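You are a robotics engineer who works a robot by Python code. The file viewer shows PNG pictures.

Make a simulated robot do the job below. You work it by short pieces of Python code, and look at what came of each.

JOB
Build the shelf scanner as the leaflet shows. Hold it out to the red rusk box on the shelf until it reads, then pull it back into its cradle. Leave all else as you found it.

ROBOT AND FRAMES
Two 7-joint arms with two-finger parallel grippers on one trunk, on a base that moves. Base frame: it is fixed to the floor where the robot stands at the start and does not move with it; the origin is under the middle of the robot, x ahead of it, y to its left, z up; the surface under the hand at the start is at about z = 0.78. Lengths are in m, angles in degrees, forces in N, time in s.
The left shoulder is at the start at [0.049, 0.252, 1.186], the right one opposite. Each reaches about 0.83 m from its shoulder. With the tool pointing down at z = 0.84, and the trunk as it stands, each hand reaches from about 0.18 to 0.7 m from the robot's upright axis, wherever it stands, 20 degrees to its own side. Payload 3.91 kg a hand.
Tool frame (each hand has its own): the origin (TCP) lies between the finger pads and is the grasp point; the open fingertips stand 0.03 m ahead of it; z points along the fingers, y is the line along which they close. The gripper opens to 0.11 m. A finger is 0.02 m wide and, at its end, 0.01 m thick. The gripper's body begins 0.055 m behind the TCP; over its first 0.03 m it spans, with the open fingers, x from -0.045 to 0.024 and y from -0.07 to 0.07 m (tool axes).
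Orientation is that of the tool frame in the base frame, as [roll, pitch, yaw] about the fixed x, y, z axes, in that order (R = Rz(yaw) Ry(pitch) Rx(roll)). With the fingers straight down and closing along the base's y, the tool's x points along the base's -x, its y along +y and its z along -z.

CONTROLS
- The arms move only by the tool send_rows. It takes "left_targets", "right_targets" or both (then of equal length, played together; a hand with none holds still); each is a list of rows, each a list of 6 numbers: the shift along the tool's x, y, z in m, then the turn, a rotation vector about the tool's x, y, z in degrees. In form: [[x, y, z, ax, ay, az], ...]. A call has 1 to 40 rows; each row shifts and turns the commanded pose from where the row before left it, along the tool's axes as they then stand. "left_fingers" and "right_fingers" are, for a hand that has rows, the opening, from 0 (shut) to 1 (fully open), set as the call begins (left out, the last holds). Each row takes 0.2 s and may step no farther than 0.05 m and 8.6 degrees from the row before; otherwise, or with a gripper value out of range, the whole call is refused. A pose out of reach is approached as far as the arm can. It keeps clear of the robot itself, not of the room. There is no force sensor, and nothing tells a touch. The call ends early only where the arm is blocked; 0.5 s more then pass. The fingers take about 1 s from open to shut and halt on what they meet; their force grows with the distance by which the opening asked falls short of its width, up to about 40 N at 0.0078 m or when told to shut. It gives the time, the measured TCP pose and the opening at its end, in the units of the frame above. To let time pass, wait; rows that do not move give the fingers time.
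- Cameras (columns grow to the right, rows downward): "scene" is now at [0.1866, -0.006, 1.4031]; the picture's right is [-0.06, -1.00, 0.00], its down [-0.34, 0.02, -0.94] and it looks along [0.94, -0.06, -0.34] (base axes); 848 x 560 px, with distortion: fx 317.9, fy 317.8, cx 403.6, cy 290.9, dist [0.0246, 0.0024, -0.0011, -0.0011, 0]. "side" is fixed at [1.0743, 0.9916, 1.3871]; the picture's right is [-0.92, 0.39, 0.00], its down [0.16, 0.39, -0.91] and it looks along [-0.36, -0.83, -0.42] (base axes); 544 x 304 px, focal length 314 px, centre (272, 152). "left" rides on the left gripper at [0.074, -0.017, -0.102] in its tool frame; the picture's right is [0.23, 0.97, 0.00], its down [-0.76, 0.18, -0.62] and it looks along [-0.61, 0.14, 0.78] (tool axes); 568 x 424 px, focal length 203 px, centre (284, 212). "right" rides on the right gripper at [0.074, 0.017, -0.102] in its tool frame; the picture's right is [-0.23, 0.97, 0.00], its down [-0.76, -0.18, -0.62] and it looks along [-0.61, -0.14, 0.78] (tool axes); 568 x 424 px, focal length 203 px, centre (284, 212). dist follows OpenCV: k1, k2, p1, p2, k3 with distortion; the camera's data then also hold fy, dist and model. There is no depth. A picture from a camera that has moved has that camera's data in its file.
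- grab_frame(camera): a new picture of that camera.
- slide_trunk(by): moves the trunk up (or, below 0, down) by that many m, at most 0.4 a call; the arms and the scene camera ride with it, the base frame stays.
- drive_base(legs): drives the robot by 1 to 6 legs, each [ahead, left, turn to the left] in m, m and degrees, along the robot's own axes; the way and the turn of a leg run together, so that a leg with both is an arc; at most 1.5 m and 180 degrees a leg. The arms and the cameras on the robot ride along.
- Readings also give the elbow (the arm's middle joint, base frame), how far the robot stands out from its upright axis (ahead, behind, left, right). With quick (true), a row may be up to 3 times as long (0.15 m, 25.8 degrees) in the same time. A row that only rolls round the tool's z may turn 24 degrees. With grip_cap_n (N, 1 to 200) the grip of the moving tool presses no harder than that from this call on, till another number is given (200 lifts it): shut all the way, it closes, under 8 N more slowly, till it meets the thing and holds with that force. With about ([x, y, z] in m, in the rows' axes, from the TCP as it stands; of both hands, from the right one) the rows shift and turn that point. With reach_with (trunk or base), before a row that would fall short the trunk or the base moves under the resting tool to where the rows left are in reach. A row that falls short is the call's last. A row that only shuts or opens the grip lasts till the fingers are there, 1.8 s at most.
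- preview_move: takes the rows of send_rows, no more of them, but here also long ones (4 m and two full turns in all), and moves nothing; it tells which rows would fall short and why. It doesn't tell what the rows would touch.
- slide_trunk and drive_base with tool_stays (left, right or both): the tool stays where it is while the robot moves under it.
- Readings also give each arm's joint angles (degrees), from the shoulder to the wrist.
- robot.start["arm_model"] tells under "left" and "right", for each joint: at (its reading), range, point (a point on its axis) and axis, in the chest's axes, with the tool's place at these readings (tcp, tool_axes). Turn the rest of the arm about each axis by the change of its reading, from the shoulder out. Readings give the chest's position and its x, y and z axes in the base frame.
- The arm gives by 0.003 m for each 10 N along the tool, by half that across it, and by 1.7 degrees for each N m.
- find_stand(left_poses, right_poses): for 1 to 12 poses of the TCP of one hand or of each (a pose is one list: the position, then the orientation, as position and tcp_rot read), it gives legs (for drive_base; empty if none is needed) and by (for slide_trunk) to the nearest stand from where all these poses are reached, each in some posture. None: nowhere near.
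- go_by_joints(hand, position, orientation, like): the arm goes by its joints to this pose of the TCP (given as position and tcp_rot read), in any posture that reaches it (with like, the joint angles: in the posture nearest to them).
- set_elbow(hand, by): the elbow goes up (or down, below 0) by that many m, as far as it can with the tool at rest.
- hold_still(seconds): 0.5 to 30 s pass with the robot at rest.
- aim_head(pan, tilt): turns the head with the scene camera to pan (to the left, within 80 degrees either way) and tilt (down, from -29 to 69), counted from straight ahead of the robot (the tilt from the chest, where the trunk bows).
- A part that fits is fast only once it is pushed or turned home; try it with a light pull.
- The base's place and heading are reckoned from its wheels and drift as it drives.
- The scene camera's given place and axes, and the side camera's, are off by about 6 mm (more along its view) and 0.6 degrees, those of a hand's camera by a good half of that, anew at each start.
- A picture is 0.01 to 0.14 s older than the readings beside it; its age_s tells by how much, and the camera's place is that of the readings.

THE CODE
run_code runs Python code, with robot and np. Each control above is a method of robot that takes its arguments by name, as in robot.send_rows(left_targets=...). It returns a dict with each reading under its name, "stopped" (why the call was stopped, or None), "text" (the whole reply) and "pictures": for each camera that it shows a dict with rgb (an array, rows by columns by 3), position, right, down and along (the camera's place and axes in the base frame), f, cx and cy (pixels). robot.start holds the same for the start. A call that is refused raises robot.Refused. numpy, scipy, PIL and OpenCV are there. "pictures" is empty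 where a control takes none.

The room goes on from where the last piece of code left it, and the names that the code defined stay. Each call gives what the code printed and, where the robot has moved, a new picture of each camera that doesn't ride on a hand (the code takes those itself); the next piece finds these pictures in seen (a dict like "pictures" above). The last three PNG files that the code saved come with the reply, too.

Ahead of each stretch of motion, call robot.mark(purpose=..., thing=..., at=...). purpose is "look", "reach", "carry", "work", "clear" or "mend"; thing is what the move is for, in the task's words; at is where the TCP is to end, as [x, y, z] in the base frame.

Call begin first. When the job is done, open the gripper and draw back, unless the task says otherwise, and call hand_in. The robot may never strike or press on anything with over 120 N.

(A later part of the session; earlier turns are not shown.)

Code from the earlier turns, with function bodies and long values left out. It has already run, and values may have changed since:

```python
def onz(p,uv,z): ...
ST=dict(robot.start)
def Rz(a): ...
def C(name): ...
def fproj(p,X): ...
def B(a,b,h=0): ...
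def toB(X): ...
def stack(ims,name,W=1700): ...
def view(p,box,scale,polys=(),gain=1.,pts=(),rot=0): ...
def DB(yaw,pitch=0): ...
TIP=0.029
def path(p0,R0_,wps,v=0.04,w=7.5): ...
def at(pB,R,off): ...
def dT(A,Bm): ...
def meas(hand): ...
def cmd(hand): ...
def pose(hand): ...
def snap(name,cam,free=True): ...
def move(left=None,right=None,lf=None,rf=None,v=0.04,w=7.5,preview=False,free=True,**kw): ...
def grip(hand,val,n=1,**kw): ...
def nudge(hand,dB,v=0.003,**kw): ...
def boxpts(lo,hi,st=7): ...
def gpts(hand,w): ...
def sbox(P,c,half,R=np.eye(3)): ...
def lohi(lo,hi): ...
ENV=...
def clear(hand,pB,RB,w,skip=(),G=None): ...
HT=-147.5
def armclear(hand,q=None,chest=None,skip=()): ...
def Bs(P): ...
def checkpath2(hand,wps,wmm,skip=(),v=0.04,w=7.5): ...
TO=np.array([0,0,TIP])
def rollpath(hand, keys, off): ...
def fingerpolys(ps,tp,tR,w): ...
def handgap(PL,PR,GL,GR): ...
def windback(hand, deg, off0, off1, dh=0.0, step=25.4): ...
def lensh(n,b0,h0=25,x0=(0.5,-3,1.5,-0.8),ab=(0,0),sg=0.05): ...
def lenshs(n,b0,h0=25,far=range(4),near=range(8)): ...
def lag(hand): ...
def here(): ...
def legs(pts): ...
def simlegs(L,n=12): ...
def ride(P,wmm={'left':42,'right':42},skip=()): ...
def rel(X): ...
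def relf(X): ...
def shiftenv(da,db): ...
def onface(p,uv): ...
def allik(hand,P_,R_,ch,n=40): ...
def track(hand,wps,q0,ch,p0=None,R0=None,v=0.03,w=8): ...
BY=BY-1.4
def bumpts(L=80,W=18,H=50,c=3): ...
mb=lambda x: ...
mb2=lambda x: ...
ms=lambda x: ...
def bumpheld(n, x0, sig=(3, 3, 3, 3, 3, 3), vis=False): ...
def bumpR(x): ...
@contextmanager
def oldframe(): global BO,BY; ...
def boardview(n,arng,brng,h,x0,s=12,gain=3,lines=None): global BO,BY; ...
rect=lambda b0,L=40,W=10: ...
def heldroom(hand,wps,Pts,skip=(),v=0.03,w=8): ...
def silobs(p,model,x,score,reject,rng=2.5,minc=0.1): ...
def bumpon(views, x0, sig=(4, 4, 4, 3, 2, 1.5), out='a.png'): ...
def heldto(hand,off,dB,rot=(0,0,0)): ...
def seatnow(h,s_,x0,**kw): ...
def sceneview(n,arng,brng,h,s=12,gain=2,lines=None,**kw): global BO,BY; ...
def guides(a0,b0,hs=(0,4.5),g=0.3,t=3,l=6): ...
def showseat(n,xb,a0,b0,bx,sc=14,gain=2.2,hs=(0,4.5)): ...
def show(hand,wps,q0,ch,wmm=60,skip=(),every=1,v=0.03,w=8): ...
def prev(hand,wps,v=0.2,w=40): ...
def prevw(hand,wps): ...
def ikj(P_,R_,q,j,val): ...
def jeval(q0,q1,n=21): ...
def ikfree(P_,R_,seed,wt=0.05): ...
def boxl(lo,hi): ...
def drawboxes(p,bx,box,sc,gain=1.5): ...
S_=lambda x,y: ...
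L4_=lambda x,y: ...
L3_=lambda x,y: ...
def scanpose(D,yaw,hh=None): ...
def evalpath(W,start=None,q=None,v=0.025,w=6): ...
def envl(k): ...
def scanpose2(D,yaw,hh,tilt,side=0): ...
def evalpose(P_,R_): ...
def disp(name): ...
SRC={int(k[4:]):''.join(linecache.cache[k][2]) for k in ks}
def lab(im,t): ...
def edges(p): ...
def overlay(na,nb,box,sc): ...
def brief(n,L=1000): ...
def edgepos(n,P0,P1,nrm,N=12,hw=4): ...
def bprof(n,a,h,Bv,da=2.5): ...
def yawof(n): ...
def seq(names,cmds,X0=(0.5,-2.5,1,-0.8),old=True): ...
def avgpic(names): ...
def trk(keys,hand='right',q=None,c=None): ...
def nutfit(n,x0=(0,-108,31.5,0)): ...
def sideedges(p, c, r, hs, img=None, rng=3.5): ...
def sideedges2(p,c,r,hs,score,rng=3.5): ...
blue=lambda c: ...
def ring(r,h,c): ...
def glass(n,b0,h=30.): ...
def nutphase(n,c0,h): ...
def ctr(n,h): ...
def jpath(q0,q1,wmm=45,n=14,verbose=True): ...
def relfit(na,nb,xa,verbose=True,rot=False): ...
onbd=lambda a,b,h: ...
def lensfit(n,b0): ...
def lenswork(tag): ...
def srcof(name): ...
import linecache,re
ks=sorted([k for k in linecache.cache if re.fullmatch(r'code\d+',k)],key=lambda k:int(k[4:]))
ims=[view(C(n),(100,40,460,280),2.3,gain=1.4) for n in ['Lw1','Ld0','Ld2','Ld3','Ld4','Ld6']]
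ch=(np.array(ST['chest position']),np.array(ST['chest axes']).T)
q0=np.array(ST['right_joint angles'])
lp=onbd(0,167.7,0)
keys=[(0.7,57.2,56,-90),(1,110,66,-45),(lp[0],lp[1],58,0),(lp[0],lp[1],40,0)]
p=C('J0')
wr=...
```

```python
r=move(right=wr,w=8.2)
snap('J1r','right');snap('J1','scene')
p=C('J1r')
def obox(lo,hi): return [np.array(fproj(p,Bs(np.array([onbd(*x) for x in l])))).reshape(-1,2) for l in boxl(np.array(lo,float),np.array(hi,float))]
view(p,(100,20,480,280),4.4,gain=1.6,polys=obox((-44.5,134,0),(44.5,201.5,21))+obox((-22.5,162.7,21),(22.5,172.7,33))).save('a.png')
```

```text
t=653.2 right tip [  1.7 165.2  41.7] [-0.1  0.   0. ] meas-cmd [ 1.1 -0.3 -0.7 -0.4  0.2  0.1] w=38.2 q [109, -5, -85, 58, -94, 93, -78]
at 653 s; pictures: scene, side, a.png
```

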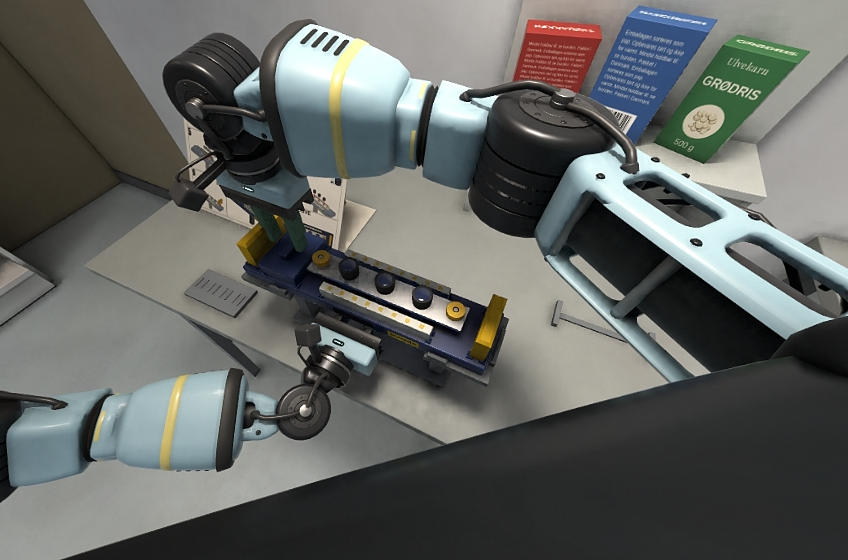

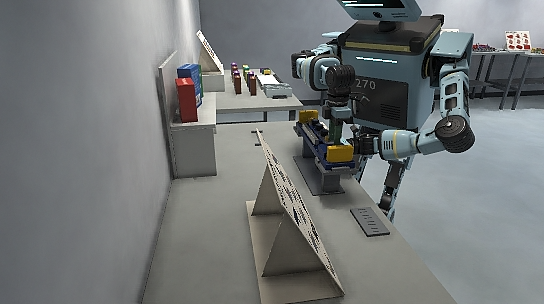

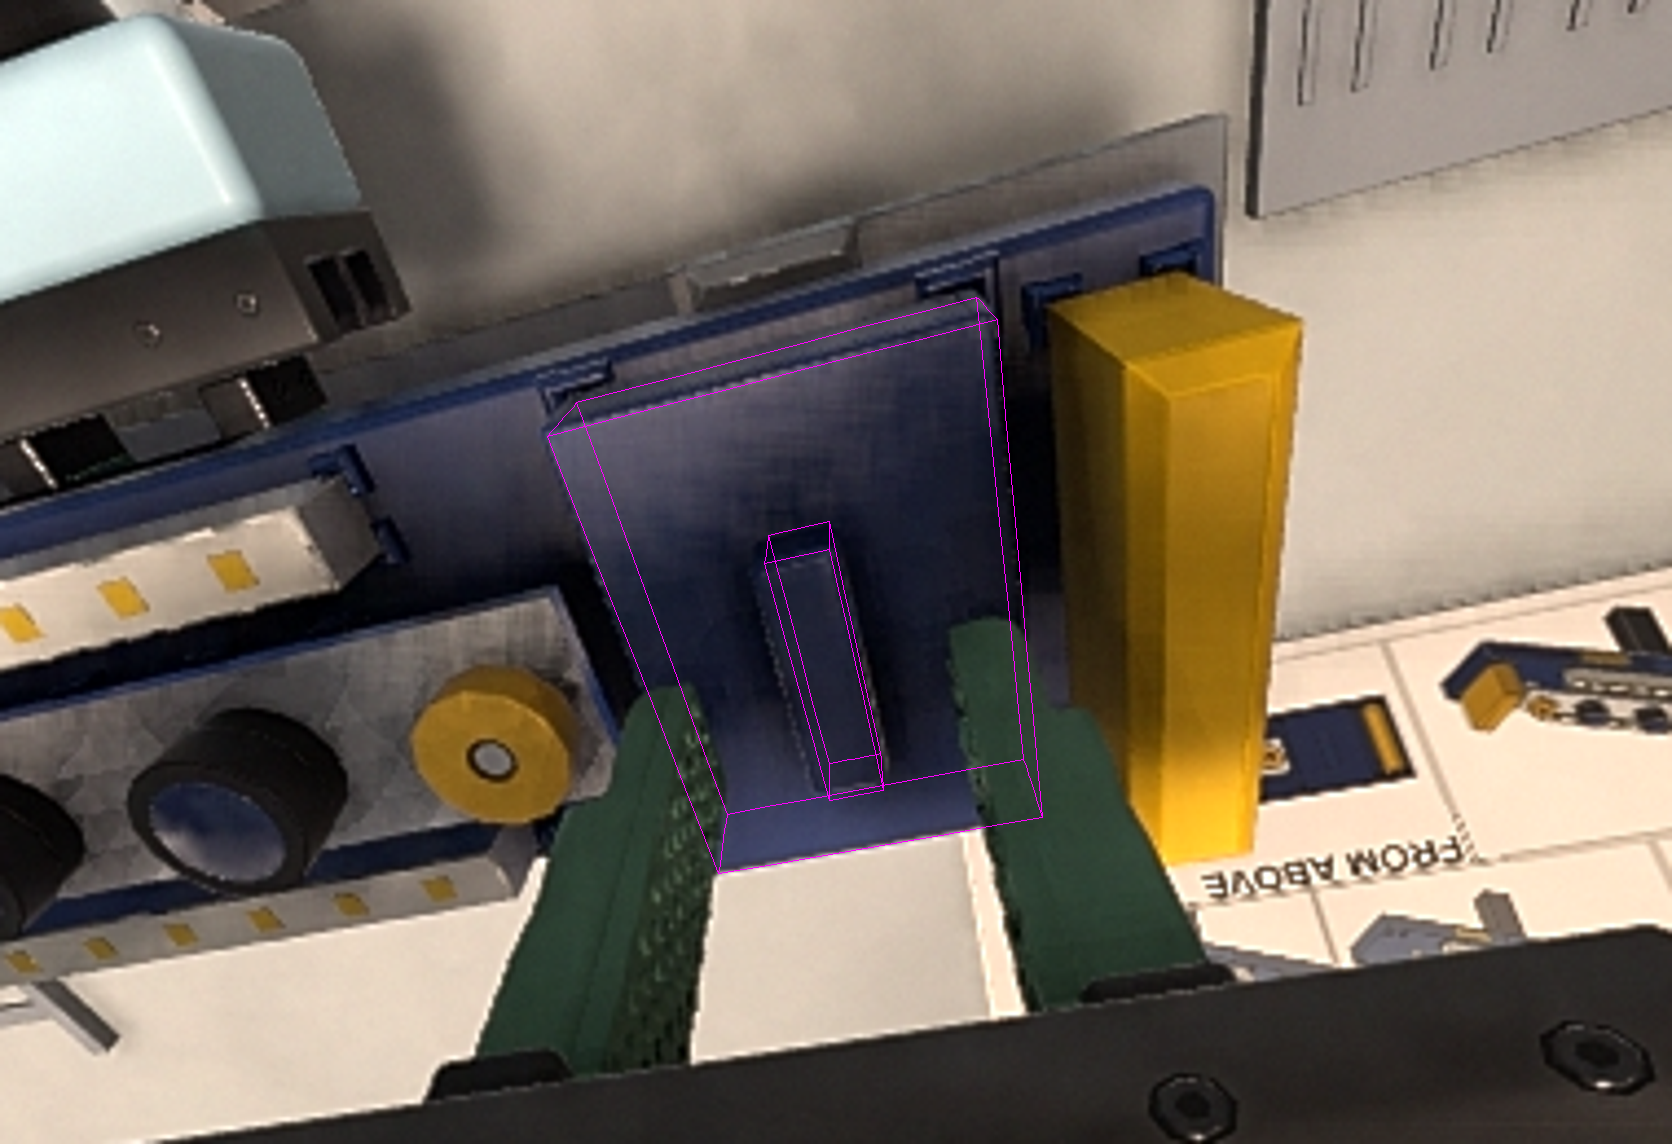

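```python
r=move(right=[(at((1.3,165.3,26.3),DB(0),TO),DB(0),0.007)],rf=0.2)
r=grip('right',0.0,grip_cap_n=1.2)
snap('J2a','right',False)
nudge('right',(0,0,4.5),0.003,free=False)
snap('J2b','right',False)
stack([view(C(n),(180,50,420,240),3.5,gain=2) for n in('J2a','J2b')],'a.png',1720)
```

```text
t=654.2 right tip [  1.3 165.2  26.2] [-0. -0.  0.] meas-cmd [-0.2 -0.5 -0.3 -0.2 -0.2  0. ] w=22.3 q [108, -5, -86, 59, -95, 92, -77]
t=655.2 right grip w=13.4 meas-cmd [ 0.2 -0.9 -0.1 -0.  -0.1  0. ] None
t=656.2 right tip [  1.3 165.2  30.7] [-0. -0.  0.] meas-cmd [ 1.1 -0.9 -0.8 -0.1 -0.   0. ] w=14.0 q [108, -5, -86, 59, -95, 92, -77]
at 656 s; pictures: scene, side, a.png
```

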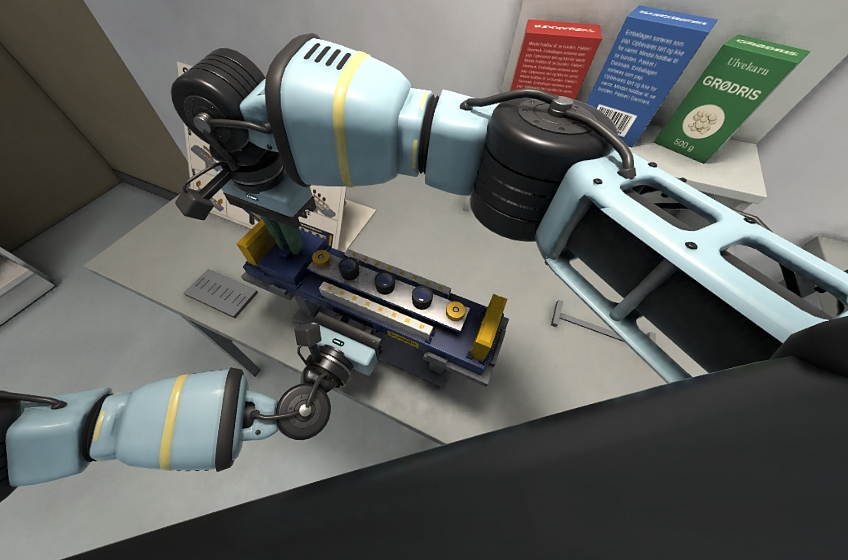

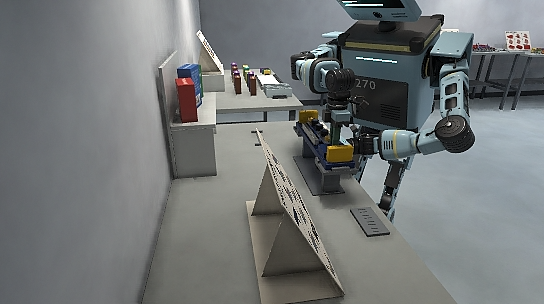

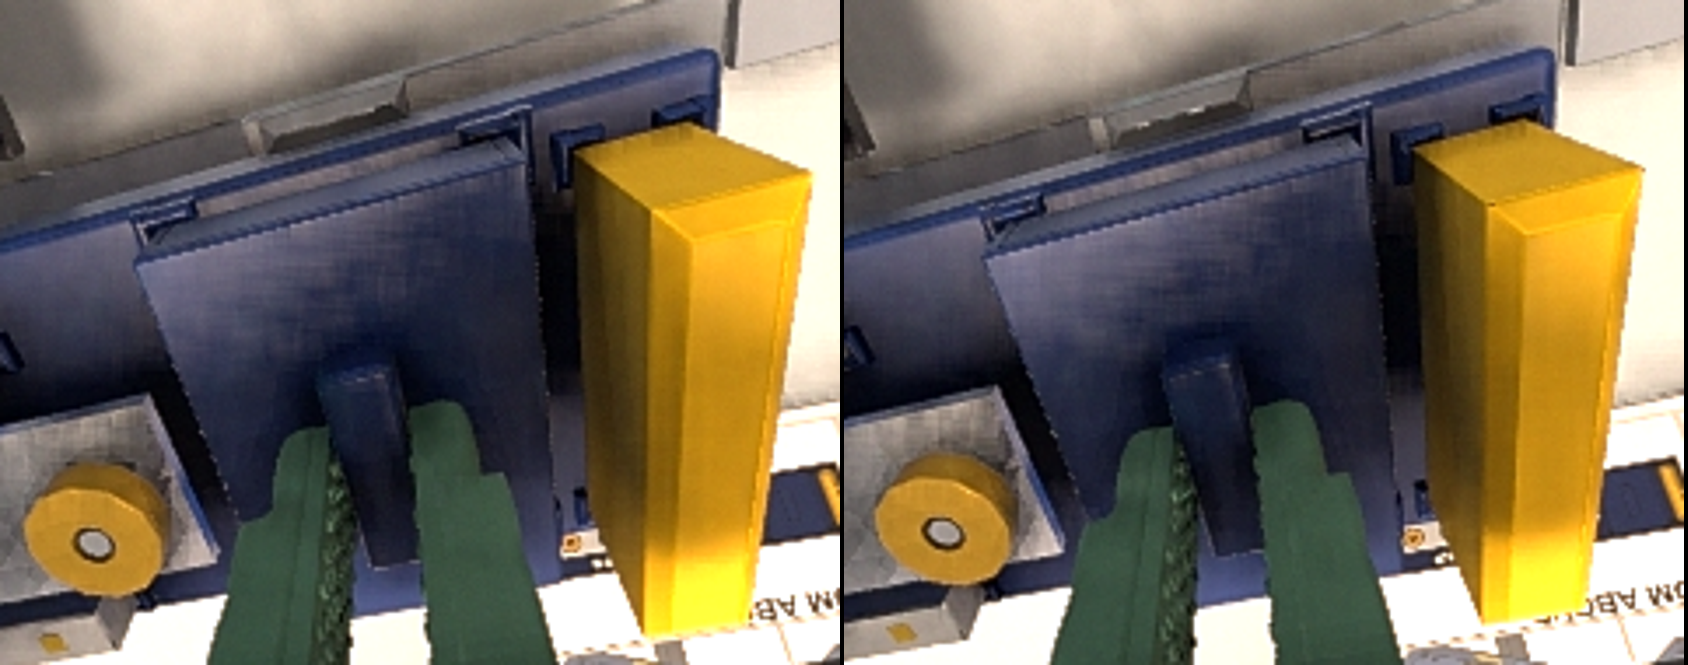

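```python
r=move(right=[(at((1.3,165.3,25.6),DB(0),TO),DB(0),0.004)],rf=0.17,free=False,grip_cap_n=200)
r=grip('right',0.0)
snap('J3a','right',False);snap('J3al','left',False)
nudge('right',(0,0,4),0.003,free=False)
snap('J3b','right',False);snap('J3bl','left',False)
print('left',np.round(dT(cmd('left'),meas('left')),1))
stack([view(C(n),(180,50,420,240),3.5,gain=2) for n in('J3a','J3b')],'a.png',1720)
```

```text
t=657.1 right tip [  1.3 165.3  25.6] [ 0.  0. -0.] meas-cmd [ 1.4  0.1 -0.1 -0.1 -0.1  0. ] w=19.0 q [108, -5, -86, 58, -95, 92, -78]
t=657.7 right grip w=12.4 meas-cmd [ 1.1 -0.8  0.5 -0.2 -0.1  0. ] None
t=658.5 right tip [  1.3 165.3  29.6] [ 0.  0. -0.] meas-cmd [ 1.  -1.6  0.5 -0.1 -0.1 -0. ] w=12.4 q [108, -5, -86, 59, -95, 92, -77]
left [ 0.1  0.9 -0.4  0.  -0.4  0. ]
at 658 s; pictures: scene, side, a.png
```

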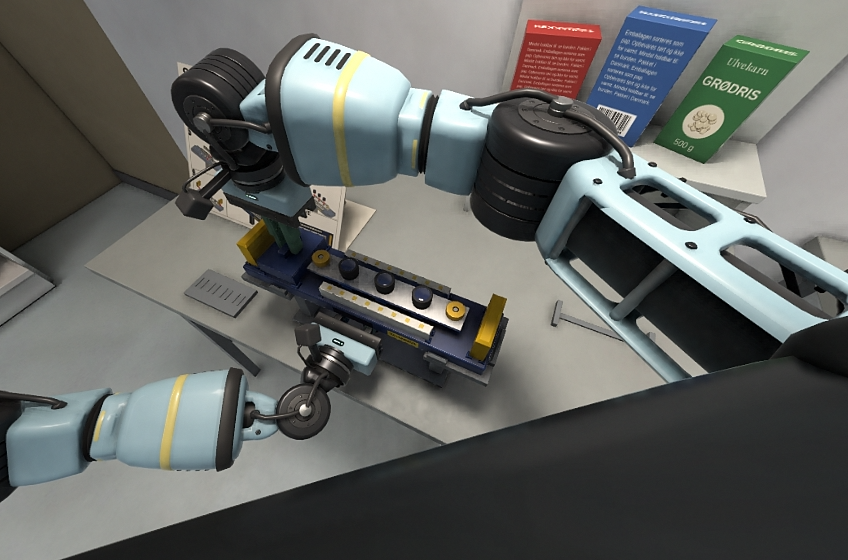

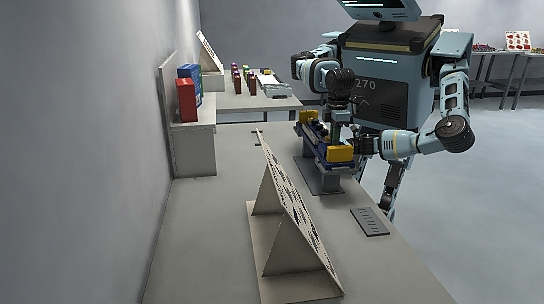

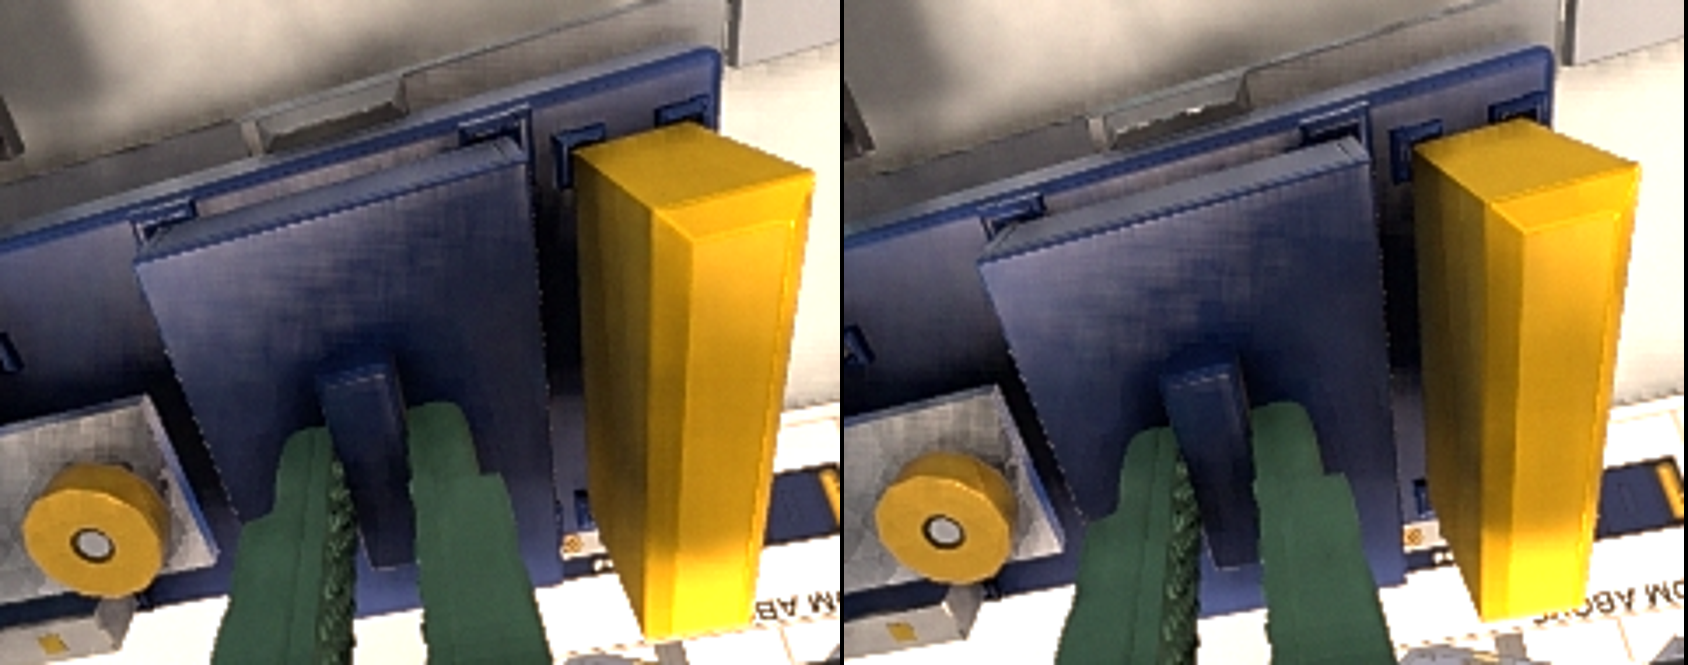

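```python
R_=DB(0)
wr=[(at((1.3,165.3,40),R_,TO),R_,0.008),(at((1.3,165.3,60),R_,TO),R_,0.015),(at((70,150,66),R_,TO),R_),(at((150,98,40),R_,TO),R_),(at((178,75,-30),R_,TO),R_),(at((178,75,-106),R_,TO),R_,0.03)]
checkpath2('right',wr,14,skip=('rib','cells'))
LP=boxpts((-45,-34,29-5),(45,34,29+25))
print([ (int(min(sbox(toB(P_+LP@Q.T/1000),*e).min() for k,e in ENV.items() if k not in('rib','cells','guides','board')))) for P_,Q in path(*pose('right'),wr)])
q0=np.array(ST['right_joint angles']);o=track('right',[pose('right')]+wr,q0,ch);print(max(x[1] for x in o),min(armclear('right',x[0],ch)[0] for x in o))
robot.mark(purpose='mend',thing='battery lid (set it aside to check the cells)',at=at((178,75,-122),R_,TO).tolist())
r=move(right=wr)
snap('J4r','right');snap('J4','scene');snap('J4s','side')
stack([view(C('J4r'),(0,0,568,300),2,gain=1.5),view(C('J4'),(230,210,350,310),5,gain=1.6),view(C('J4s'),(240,90,370,200),6,gain=1.3)],'a.png',1760)
```

```text
least room 26.8 bumpL finger row 0 of 14 [26, 27, 28, 30, 34, 50, 61, 74, 82, 66, 61, 60, 47, 32]
[8, 8, 8, 9, 3, 8, 16, 34, 54, 69, 80, 82, 76, 67]
0.0012381177152007896 87
t=661.7 right tip [ 178.    75.  -106.1] [-0. -0.  0.] meas-cmd [ 0.2  0.1 -0.6 -0.1 -0.1  0. ] w=12.4 q [97, 11, -90, 50, -100, 79, -101]
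at 662 s; pictures: scene, side, a.png
```

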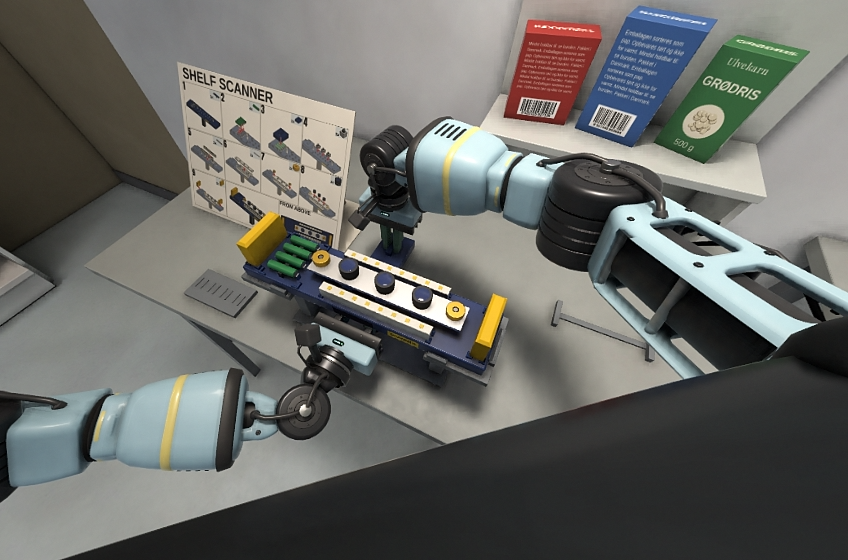

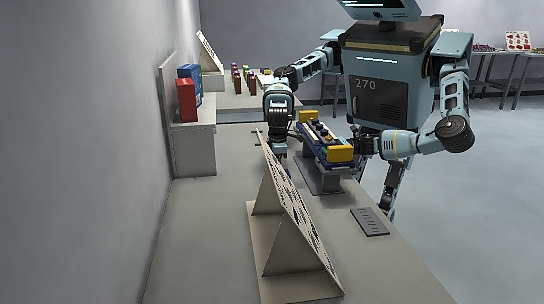

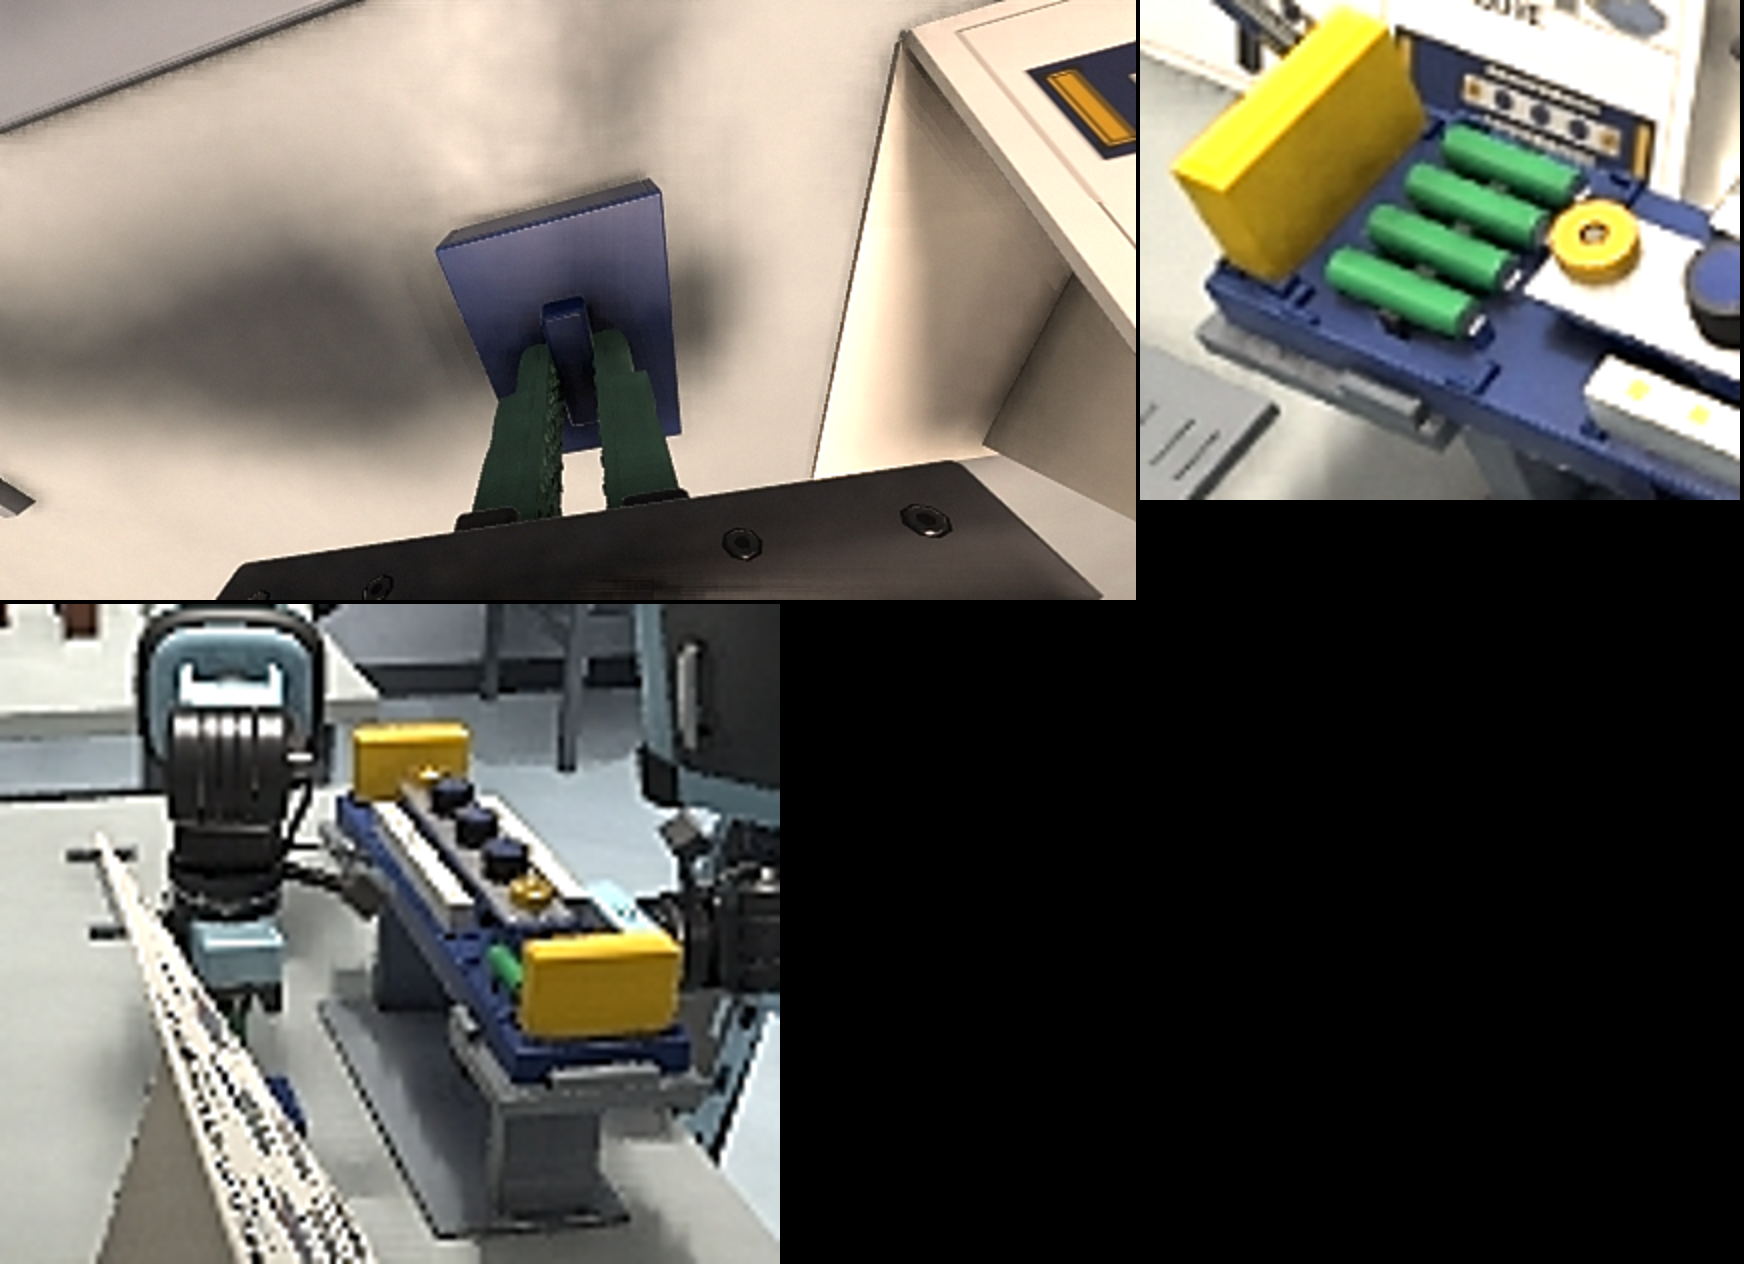

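```python
r=move(right=[(at((178,75,-117),R_,TO),R_,0.006),(at((178,75,-123),R_,TO),R_,0.003)],free=False)
print([np.round(dT(cmd('right'),meas('right'))[2],1) for _ in range(1)])
snap('J5r','right',False)
view(C('J5r'),(150,50,420,260),4,gain=1.5).save('a.png')
```

```text
t=662.8 right tip [ 178.   75. -123.] [0. 0. 0.] meas-cmd [ 0.3 -1.7  0.7 -0.2 -0.1 -0.1] w=12.4 q [96, 10, -90, 47, -100, 78, -102]
[np.float64(0.7)]
at 663 s; pictures: scene, side, a.png
```

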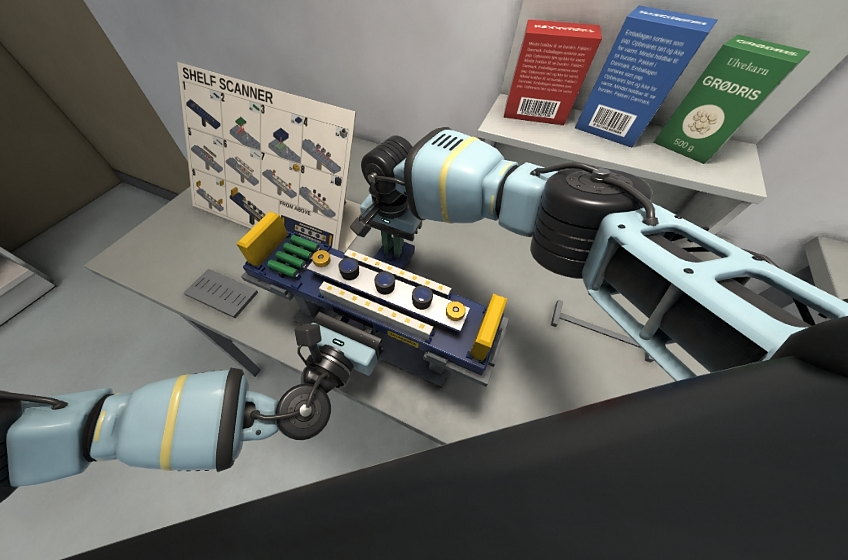

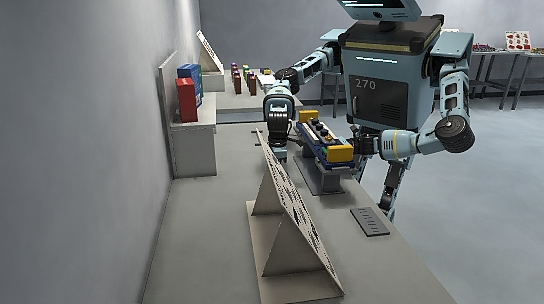

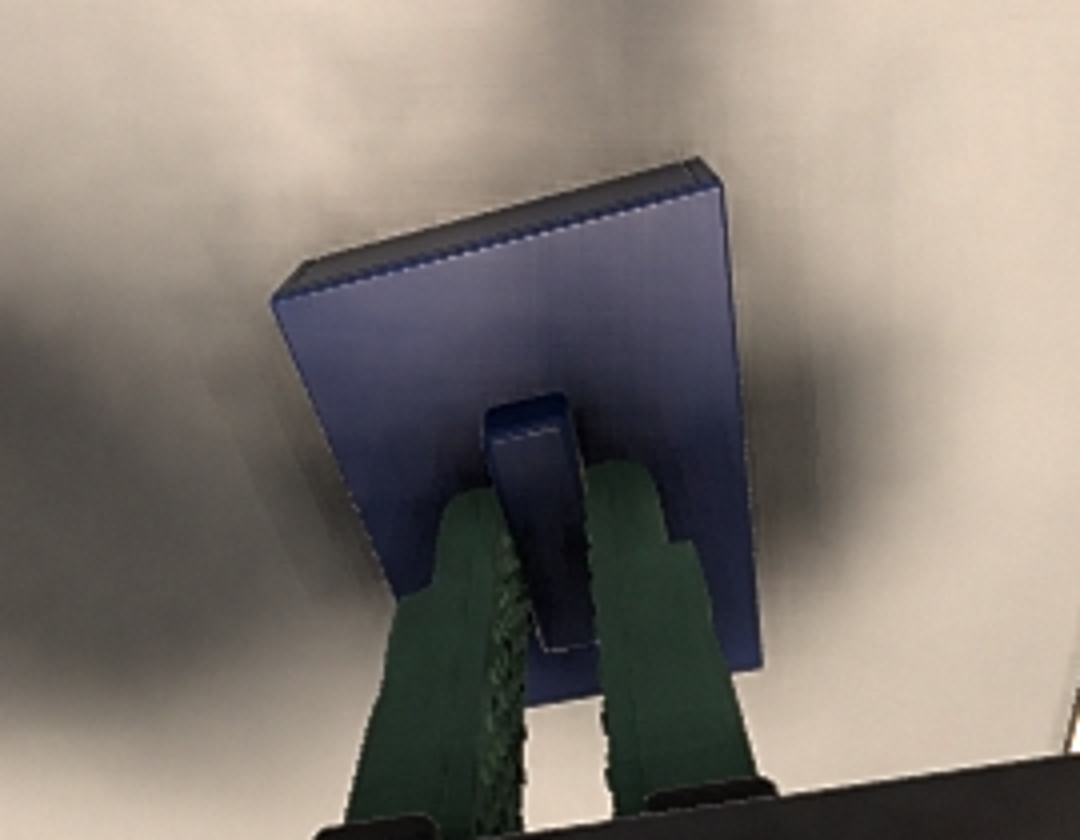

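```python
nudge('right',(0,0,-2),0.003,free=False);snap('J5r2','right',False)
grip('right',0.2);snap('J5r3','right',False)
c4=onbd(-30,167.7,0)
robot.mark(purpose='mend',thing='cell 4 (light pull, to see whether it is fast)',at=at((c4[0],c4[1],14),R_,TO).tolist())
wr=[(at((178,75,-100),R_,TO),R_,0.02),(at((178,75,-30),R_,TO),R_),(at((150,98,40),R_,TO),R_),(at((70,150,66),R_,TO),R_),(at((c4[0]+10,c4[1]-0.5,62),R_,TO),R_),(at((c4[0],c4[1]-0.5,38),R_,TO),R_,0.015)]
ENV_rib=ENV.pop('rib');ENV['cells']=lohi((-37,139,0),(39,192,18.5))
checkpath2('right',wr,55)
r=move(right=wr[:1])
r=move(right=wr[1:],rf=0.5)
snap('J6r','right')
p=C('J6r')
def cellpoly(p,a,h=9.5,db=0):
    th=np.linspace(0,2*np.pi,25)
    return [np.array(fproj(p,Bs(np.array([onbd(a+7*np.cos(t),167.7+db+s*25,h+7*np.sin(t)) for t in th])))).reshape(-1,2) for s in(-1,1)]
stack([view(p,(150,60,420,250),6,gain=1.6,polys=sum([cellpoly(p,a) for a in(-30,-10,10,30)],[])),view(C('J5r2'),(200,70,360,240),3,gain=1.5),view(C('J5r3'),(200,70,360,240),3,gain=1.5)],'a.png')
```

```text
t=663.3 right tip [ 178.   75. -125.] [0. 0. 0.] meas-cmd [ 0.3 -1.6  2.6 -0.2 -0.1 -0.1] w=12.4 q [96, 10, -90, 47, -100, 78, -102]
t=663.9 right grip w=21.6 meas-cmd [ 0.5 -1.1 -0.4  0.   0.  -0.1] None
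least room 7.9 bumpL tip row 13 of 14 [30, 38, 56, 61, 66, 71, 73, 55, 33, 22, 17, 12, 7, 7]
t=664.7 right tip [ 178.    74.9 -100.1] [-0.  0. -0.] meas-cmd [-0.3 -0.5 -0.4 -0.   0.  -0.1] w=21.6 q [98, 11, -89, 51, -99, 80, -100]
t=667.5 right tip [-28.4 164.9  38. ] [-0.  0. -0.] meas-cmd [ 0.5 -0.3  0.3 -0.  -0.  -0.1] w=54.6 q [109, -6, -86, 62, -94, 93, -73]
at 668 s; pictures: scene, side, a.png
```

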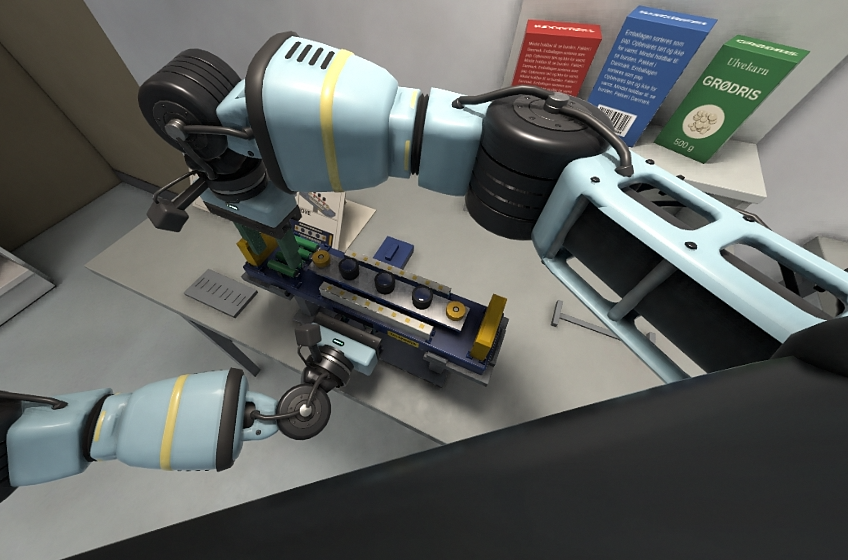

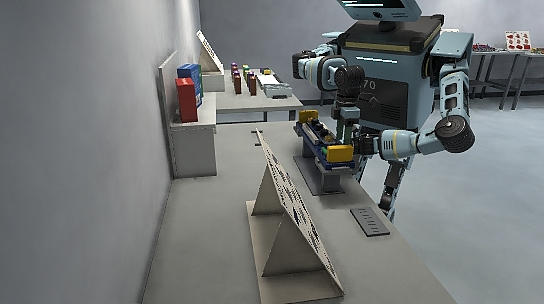

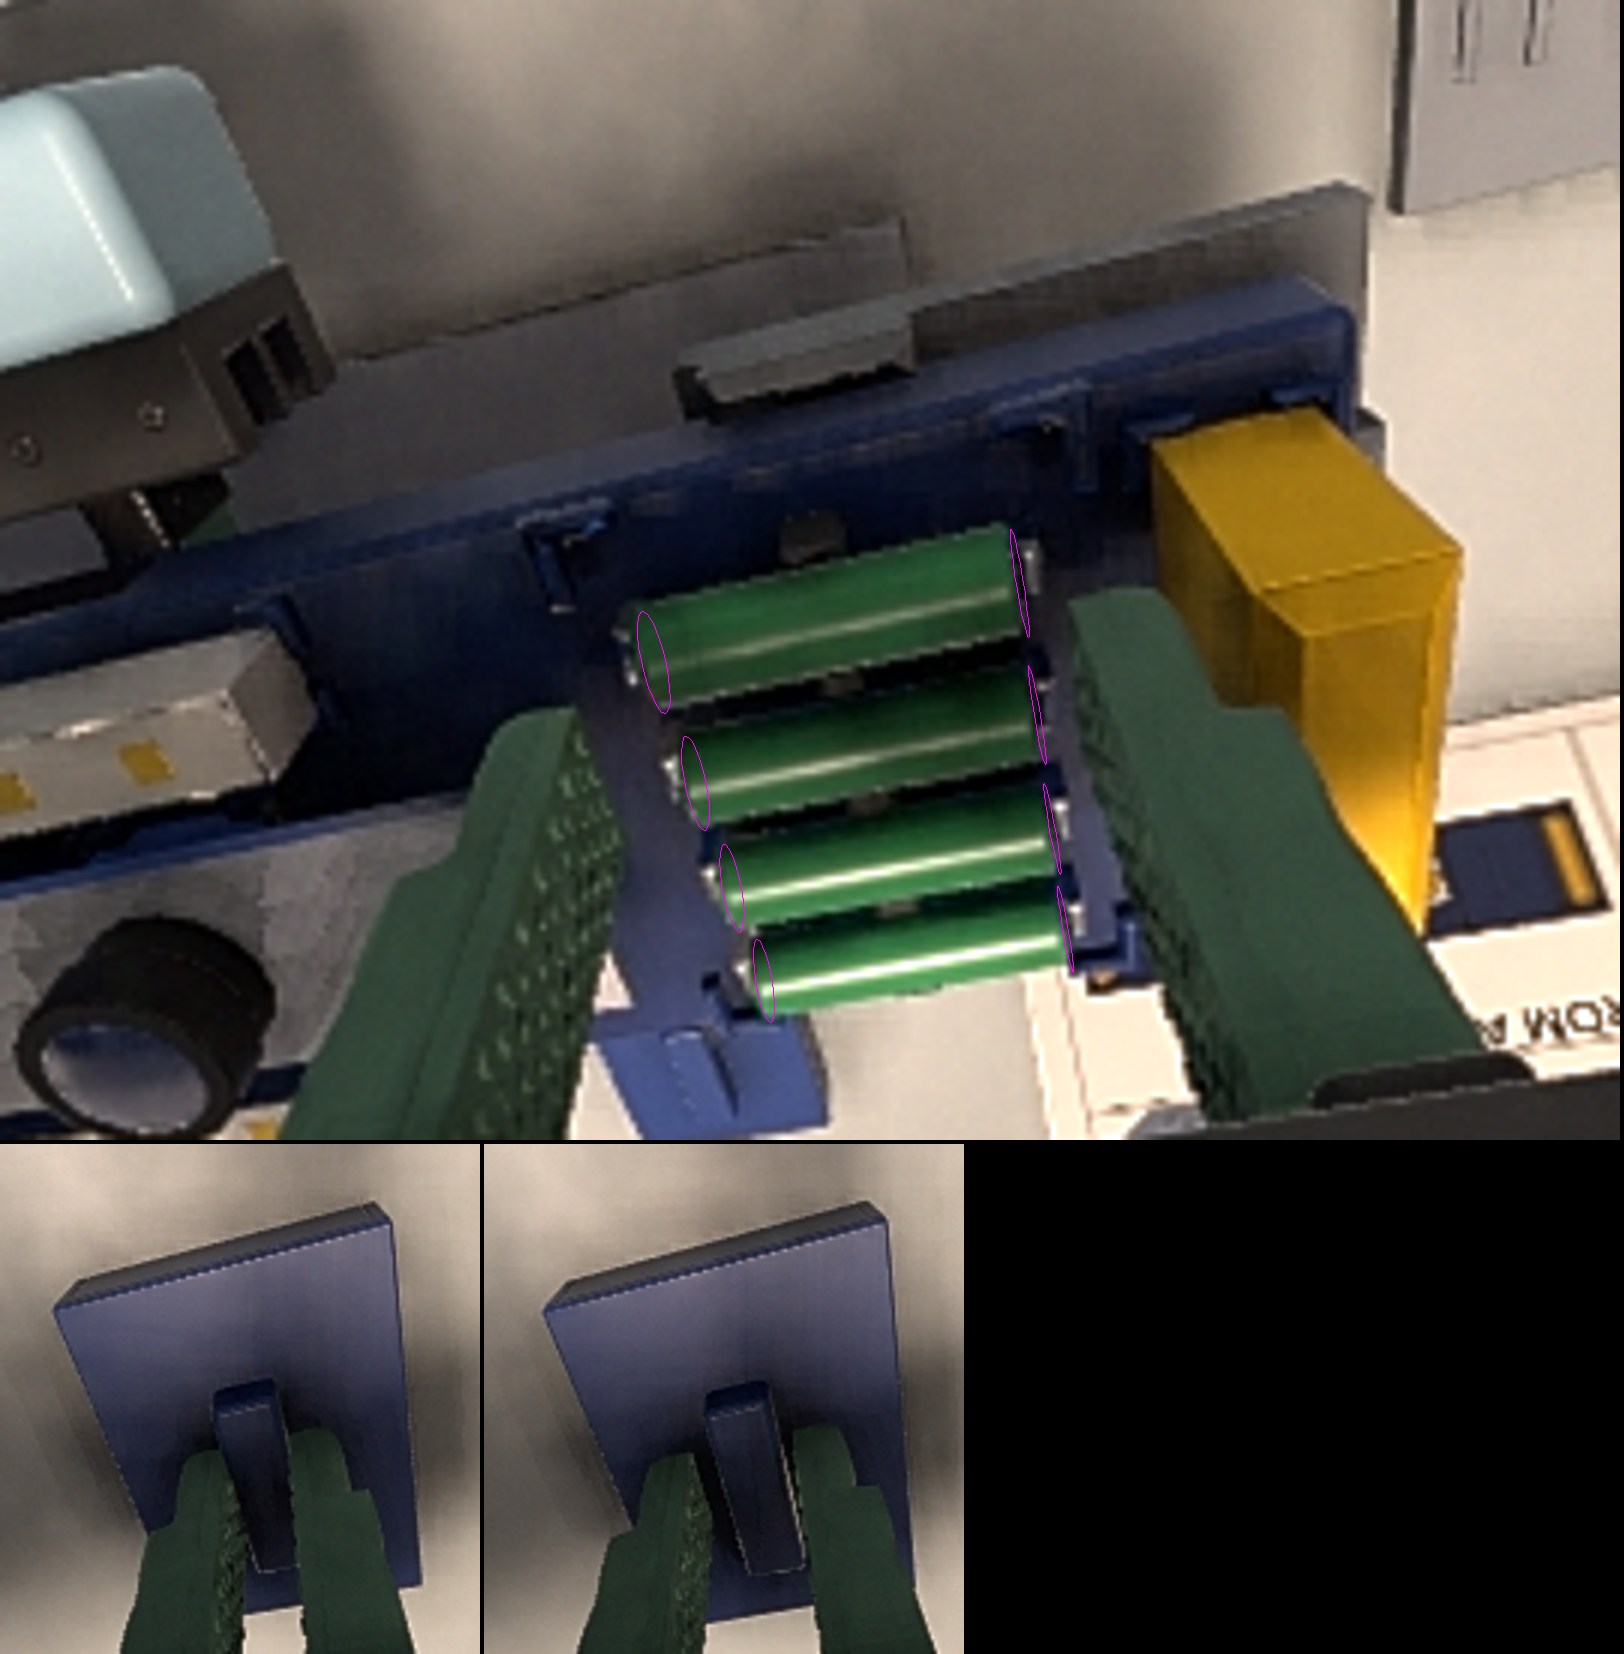

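```python
def celltest(a,tag,db=-0.3,hg=13.4,cap=1.3,up=3.2,go=True):
    c=onbd(a,167.7,0)
    if go: move(right=[(at((c[0]-0.4,c[1]+db,hg),R_,TO),R_,0.008)],free=False)
    grip('right',0.0,grip_cap_n=cap);snap(tag+'a','right',False)
    nudge('right',(0,0,up),0.003,free=False);snap(tag+'b','right',False)
    stack([view(C(tag+n),(215,105,355,235),6,gain=1.8) for n in'ab'],'a.png')
celltest(-30,'J7',db=-0.6)
```

```text
t=668.8 right tip [-28.9 164.8  13.4] [0. 0. 0.] meas-cmd [ 1.3  0.1 -0.5  0.  -0.  -0.2] w=54.6 q [107, -6, -87, 62, -96, 91, -73]
t=669.5 right grip w=49.7 meas-cmd [ 1.5 -0.  -0.5 -0.1 -0.  -0.2] None
t=670.5 right tip [-28.9 164.8  16.6] [0. 0. 0.] meas-cmd [ 0.6  0.2 -0.8 -0.1  0.  -0.1] w=49.7 q [107, -6, -87, 62, -95, 91, -73]
at 671 s; pictures: scene, side, a.png
```

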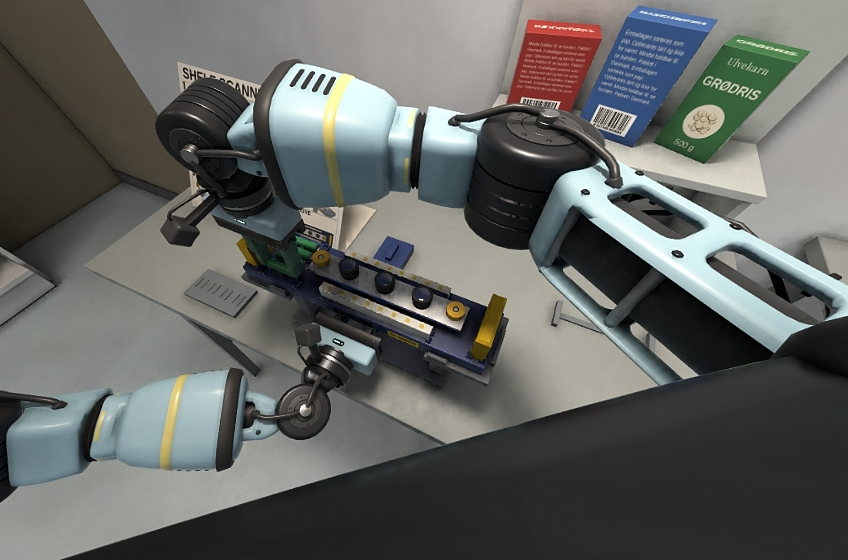

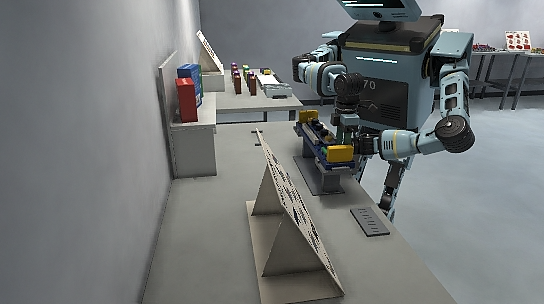

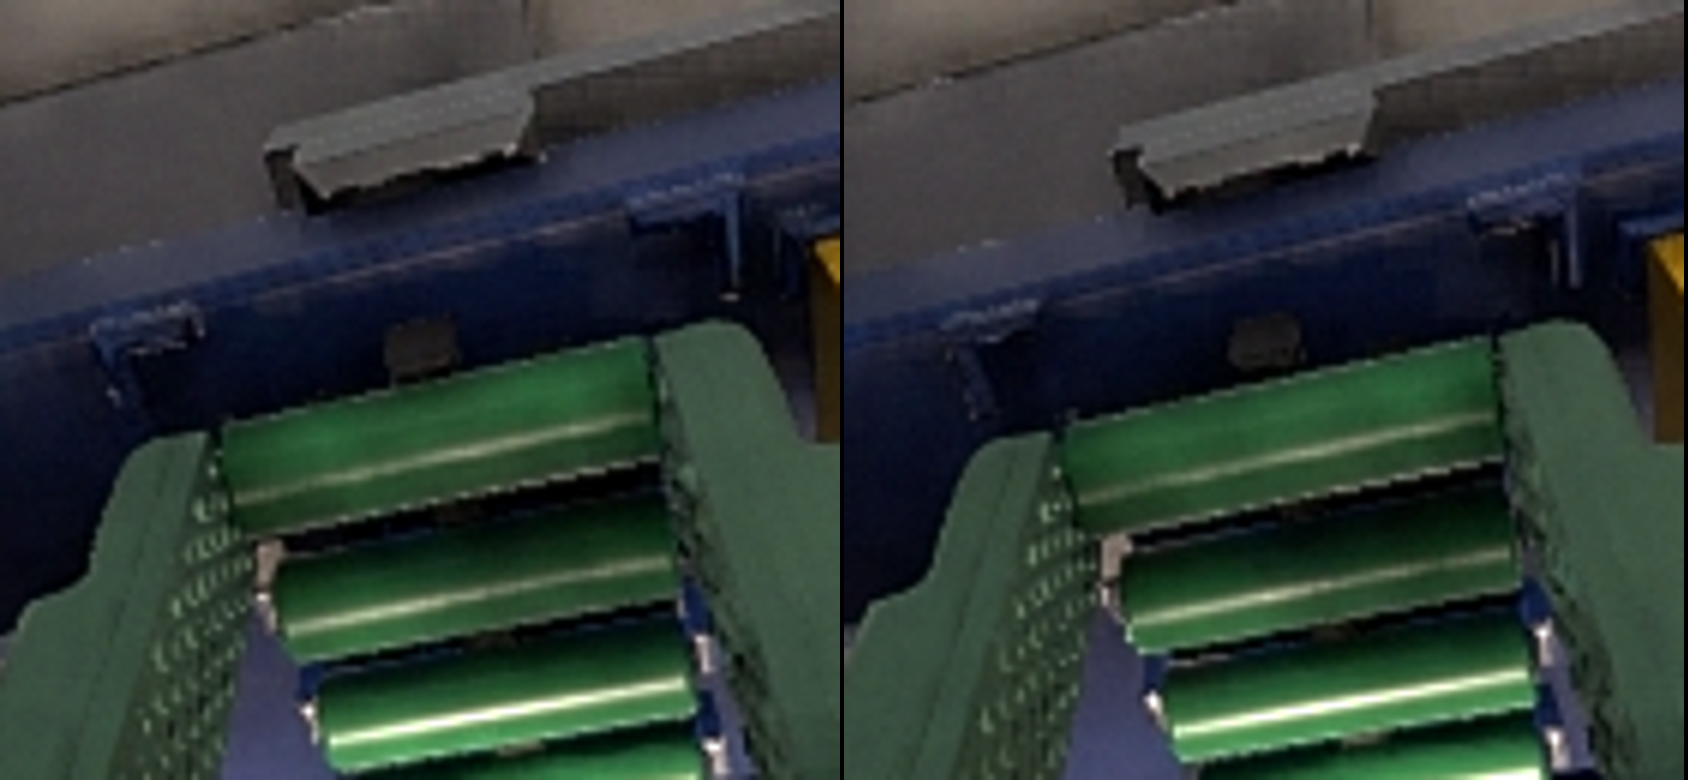

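```python
nudge('right',(0,0,-3.2),0.004,free=False)
c=onbd(-10,167.7,0)
robot.mark(purpose='mend',thing='cell 3 (light pull, to see whether it is fast)',at=at((c[0],c[1],14),R_,TO).tolist())
grip('right',0.495,grip_cap_n=200)
move(right=[(at((-22,165.2,15.2),R_,TO),R_,0.008),(at((c[0]-0.6,165.3,13.4),R_,TO),R_,0.008)],free=False)
celltest(-10,'J8',go=False)
```

```text
t=671.1 right tip [-28.9 164.8  13.4] [0. 0. 0.] meas-cmd [ 0.9  0.5 -0.2 -0.1 -0.  -0.1] w=49.7 q [107, -6, -87, 62, -96, 91, -73]
t=671.9 right grip w=54.8 meas-cmd [ 0.9  0.6 -0.5 -0.1 -0.  -0.1] None
t=673.0 right tip [ -9.1 165.3  13.4] [0. 0. 0.] meas-cmd [ 0.4 -0.2  0.  -0.1 -0.  -0.1] w=54.8 q [107, -5, -87, 60, -95, 90, -76]
t=673.7 right grip w=49.3 meas-cmd [ 1.2 -0.2 -0.1 -0.3  0.  -0.1] None
t=674.7 right tip [ -9.1 165.3  16.6] [0. 0. 0.] meas-cmd [ 0.5 -0.2 -0.5 -0.   0.2  0. ] w=49.7 q [107, -5, -87, 60, -95, 91, -76]
at 675 s; pictures: scene, side, a.png
```

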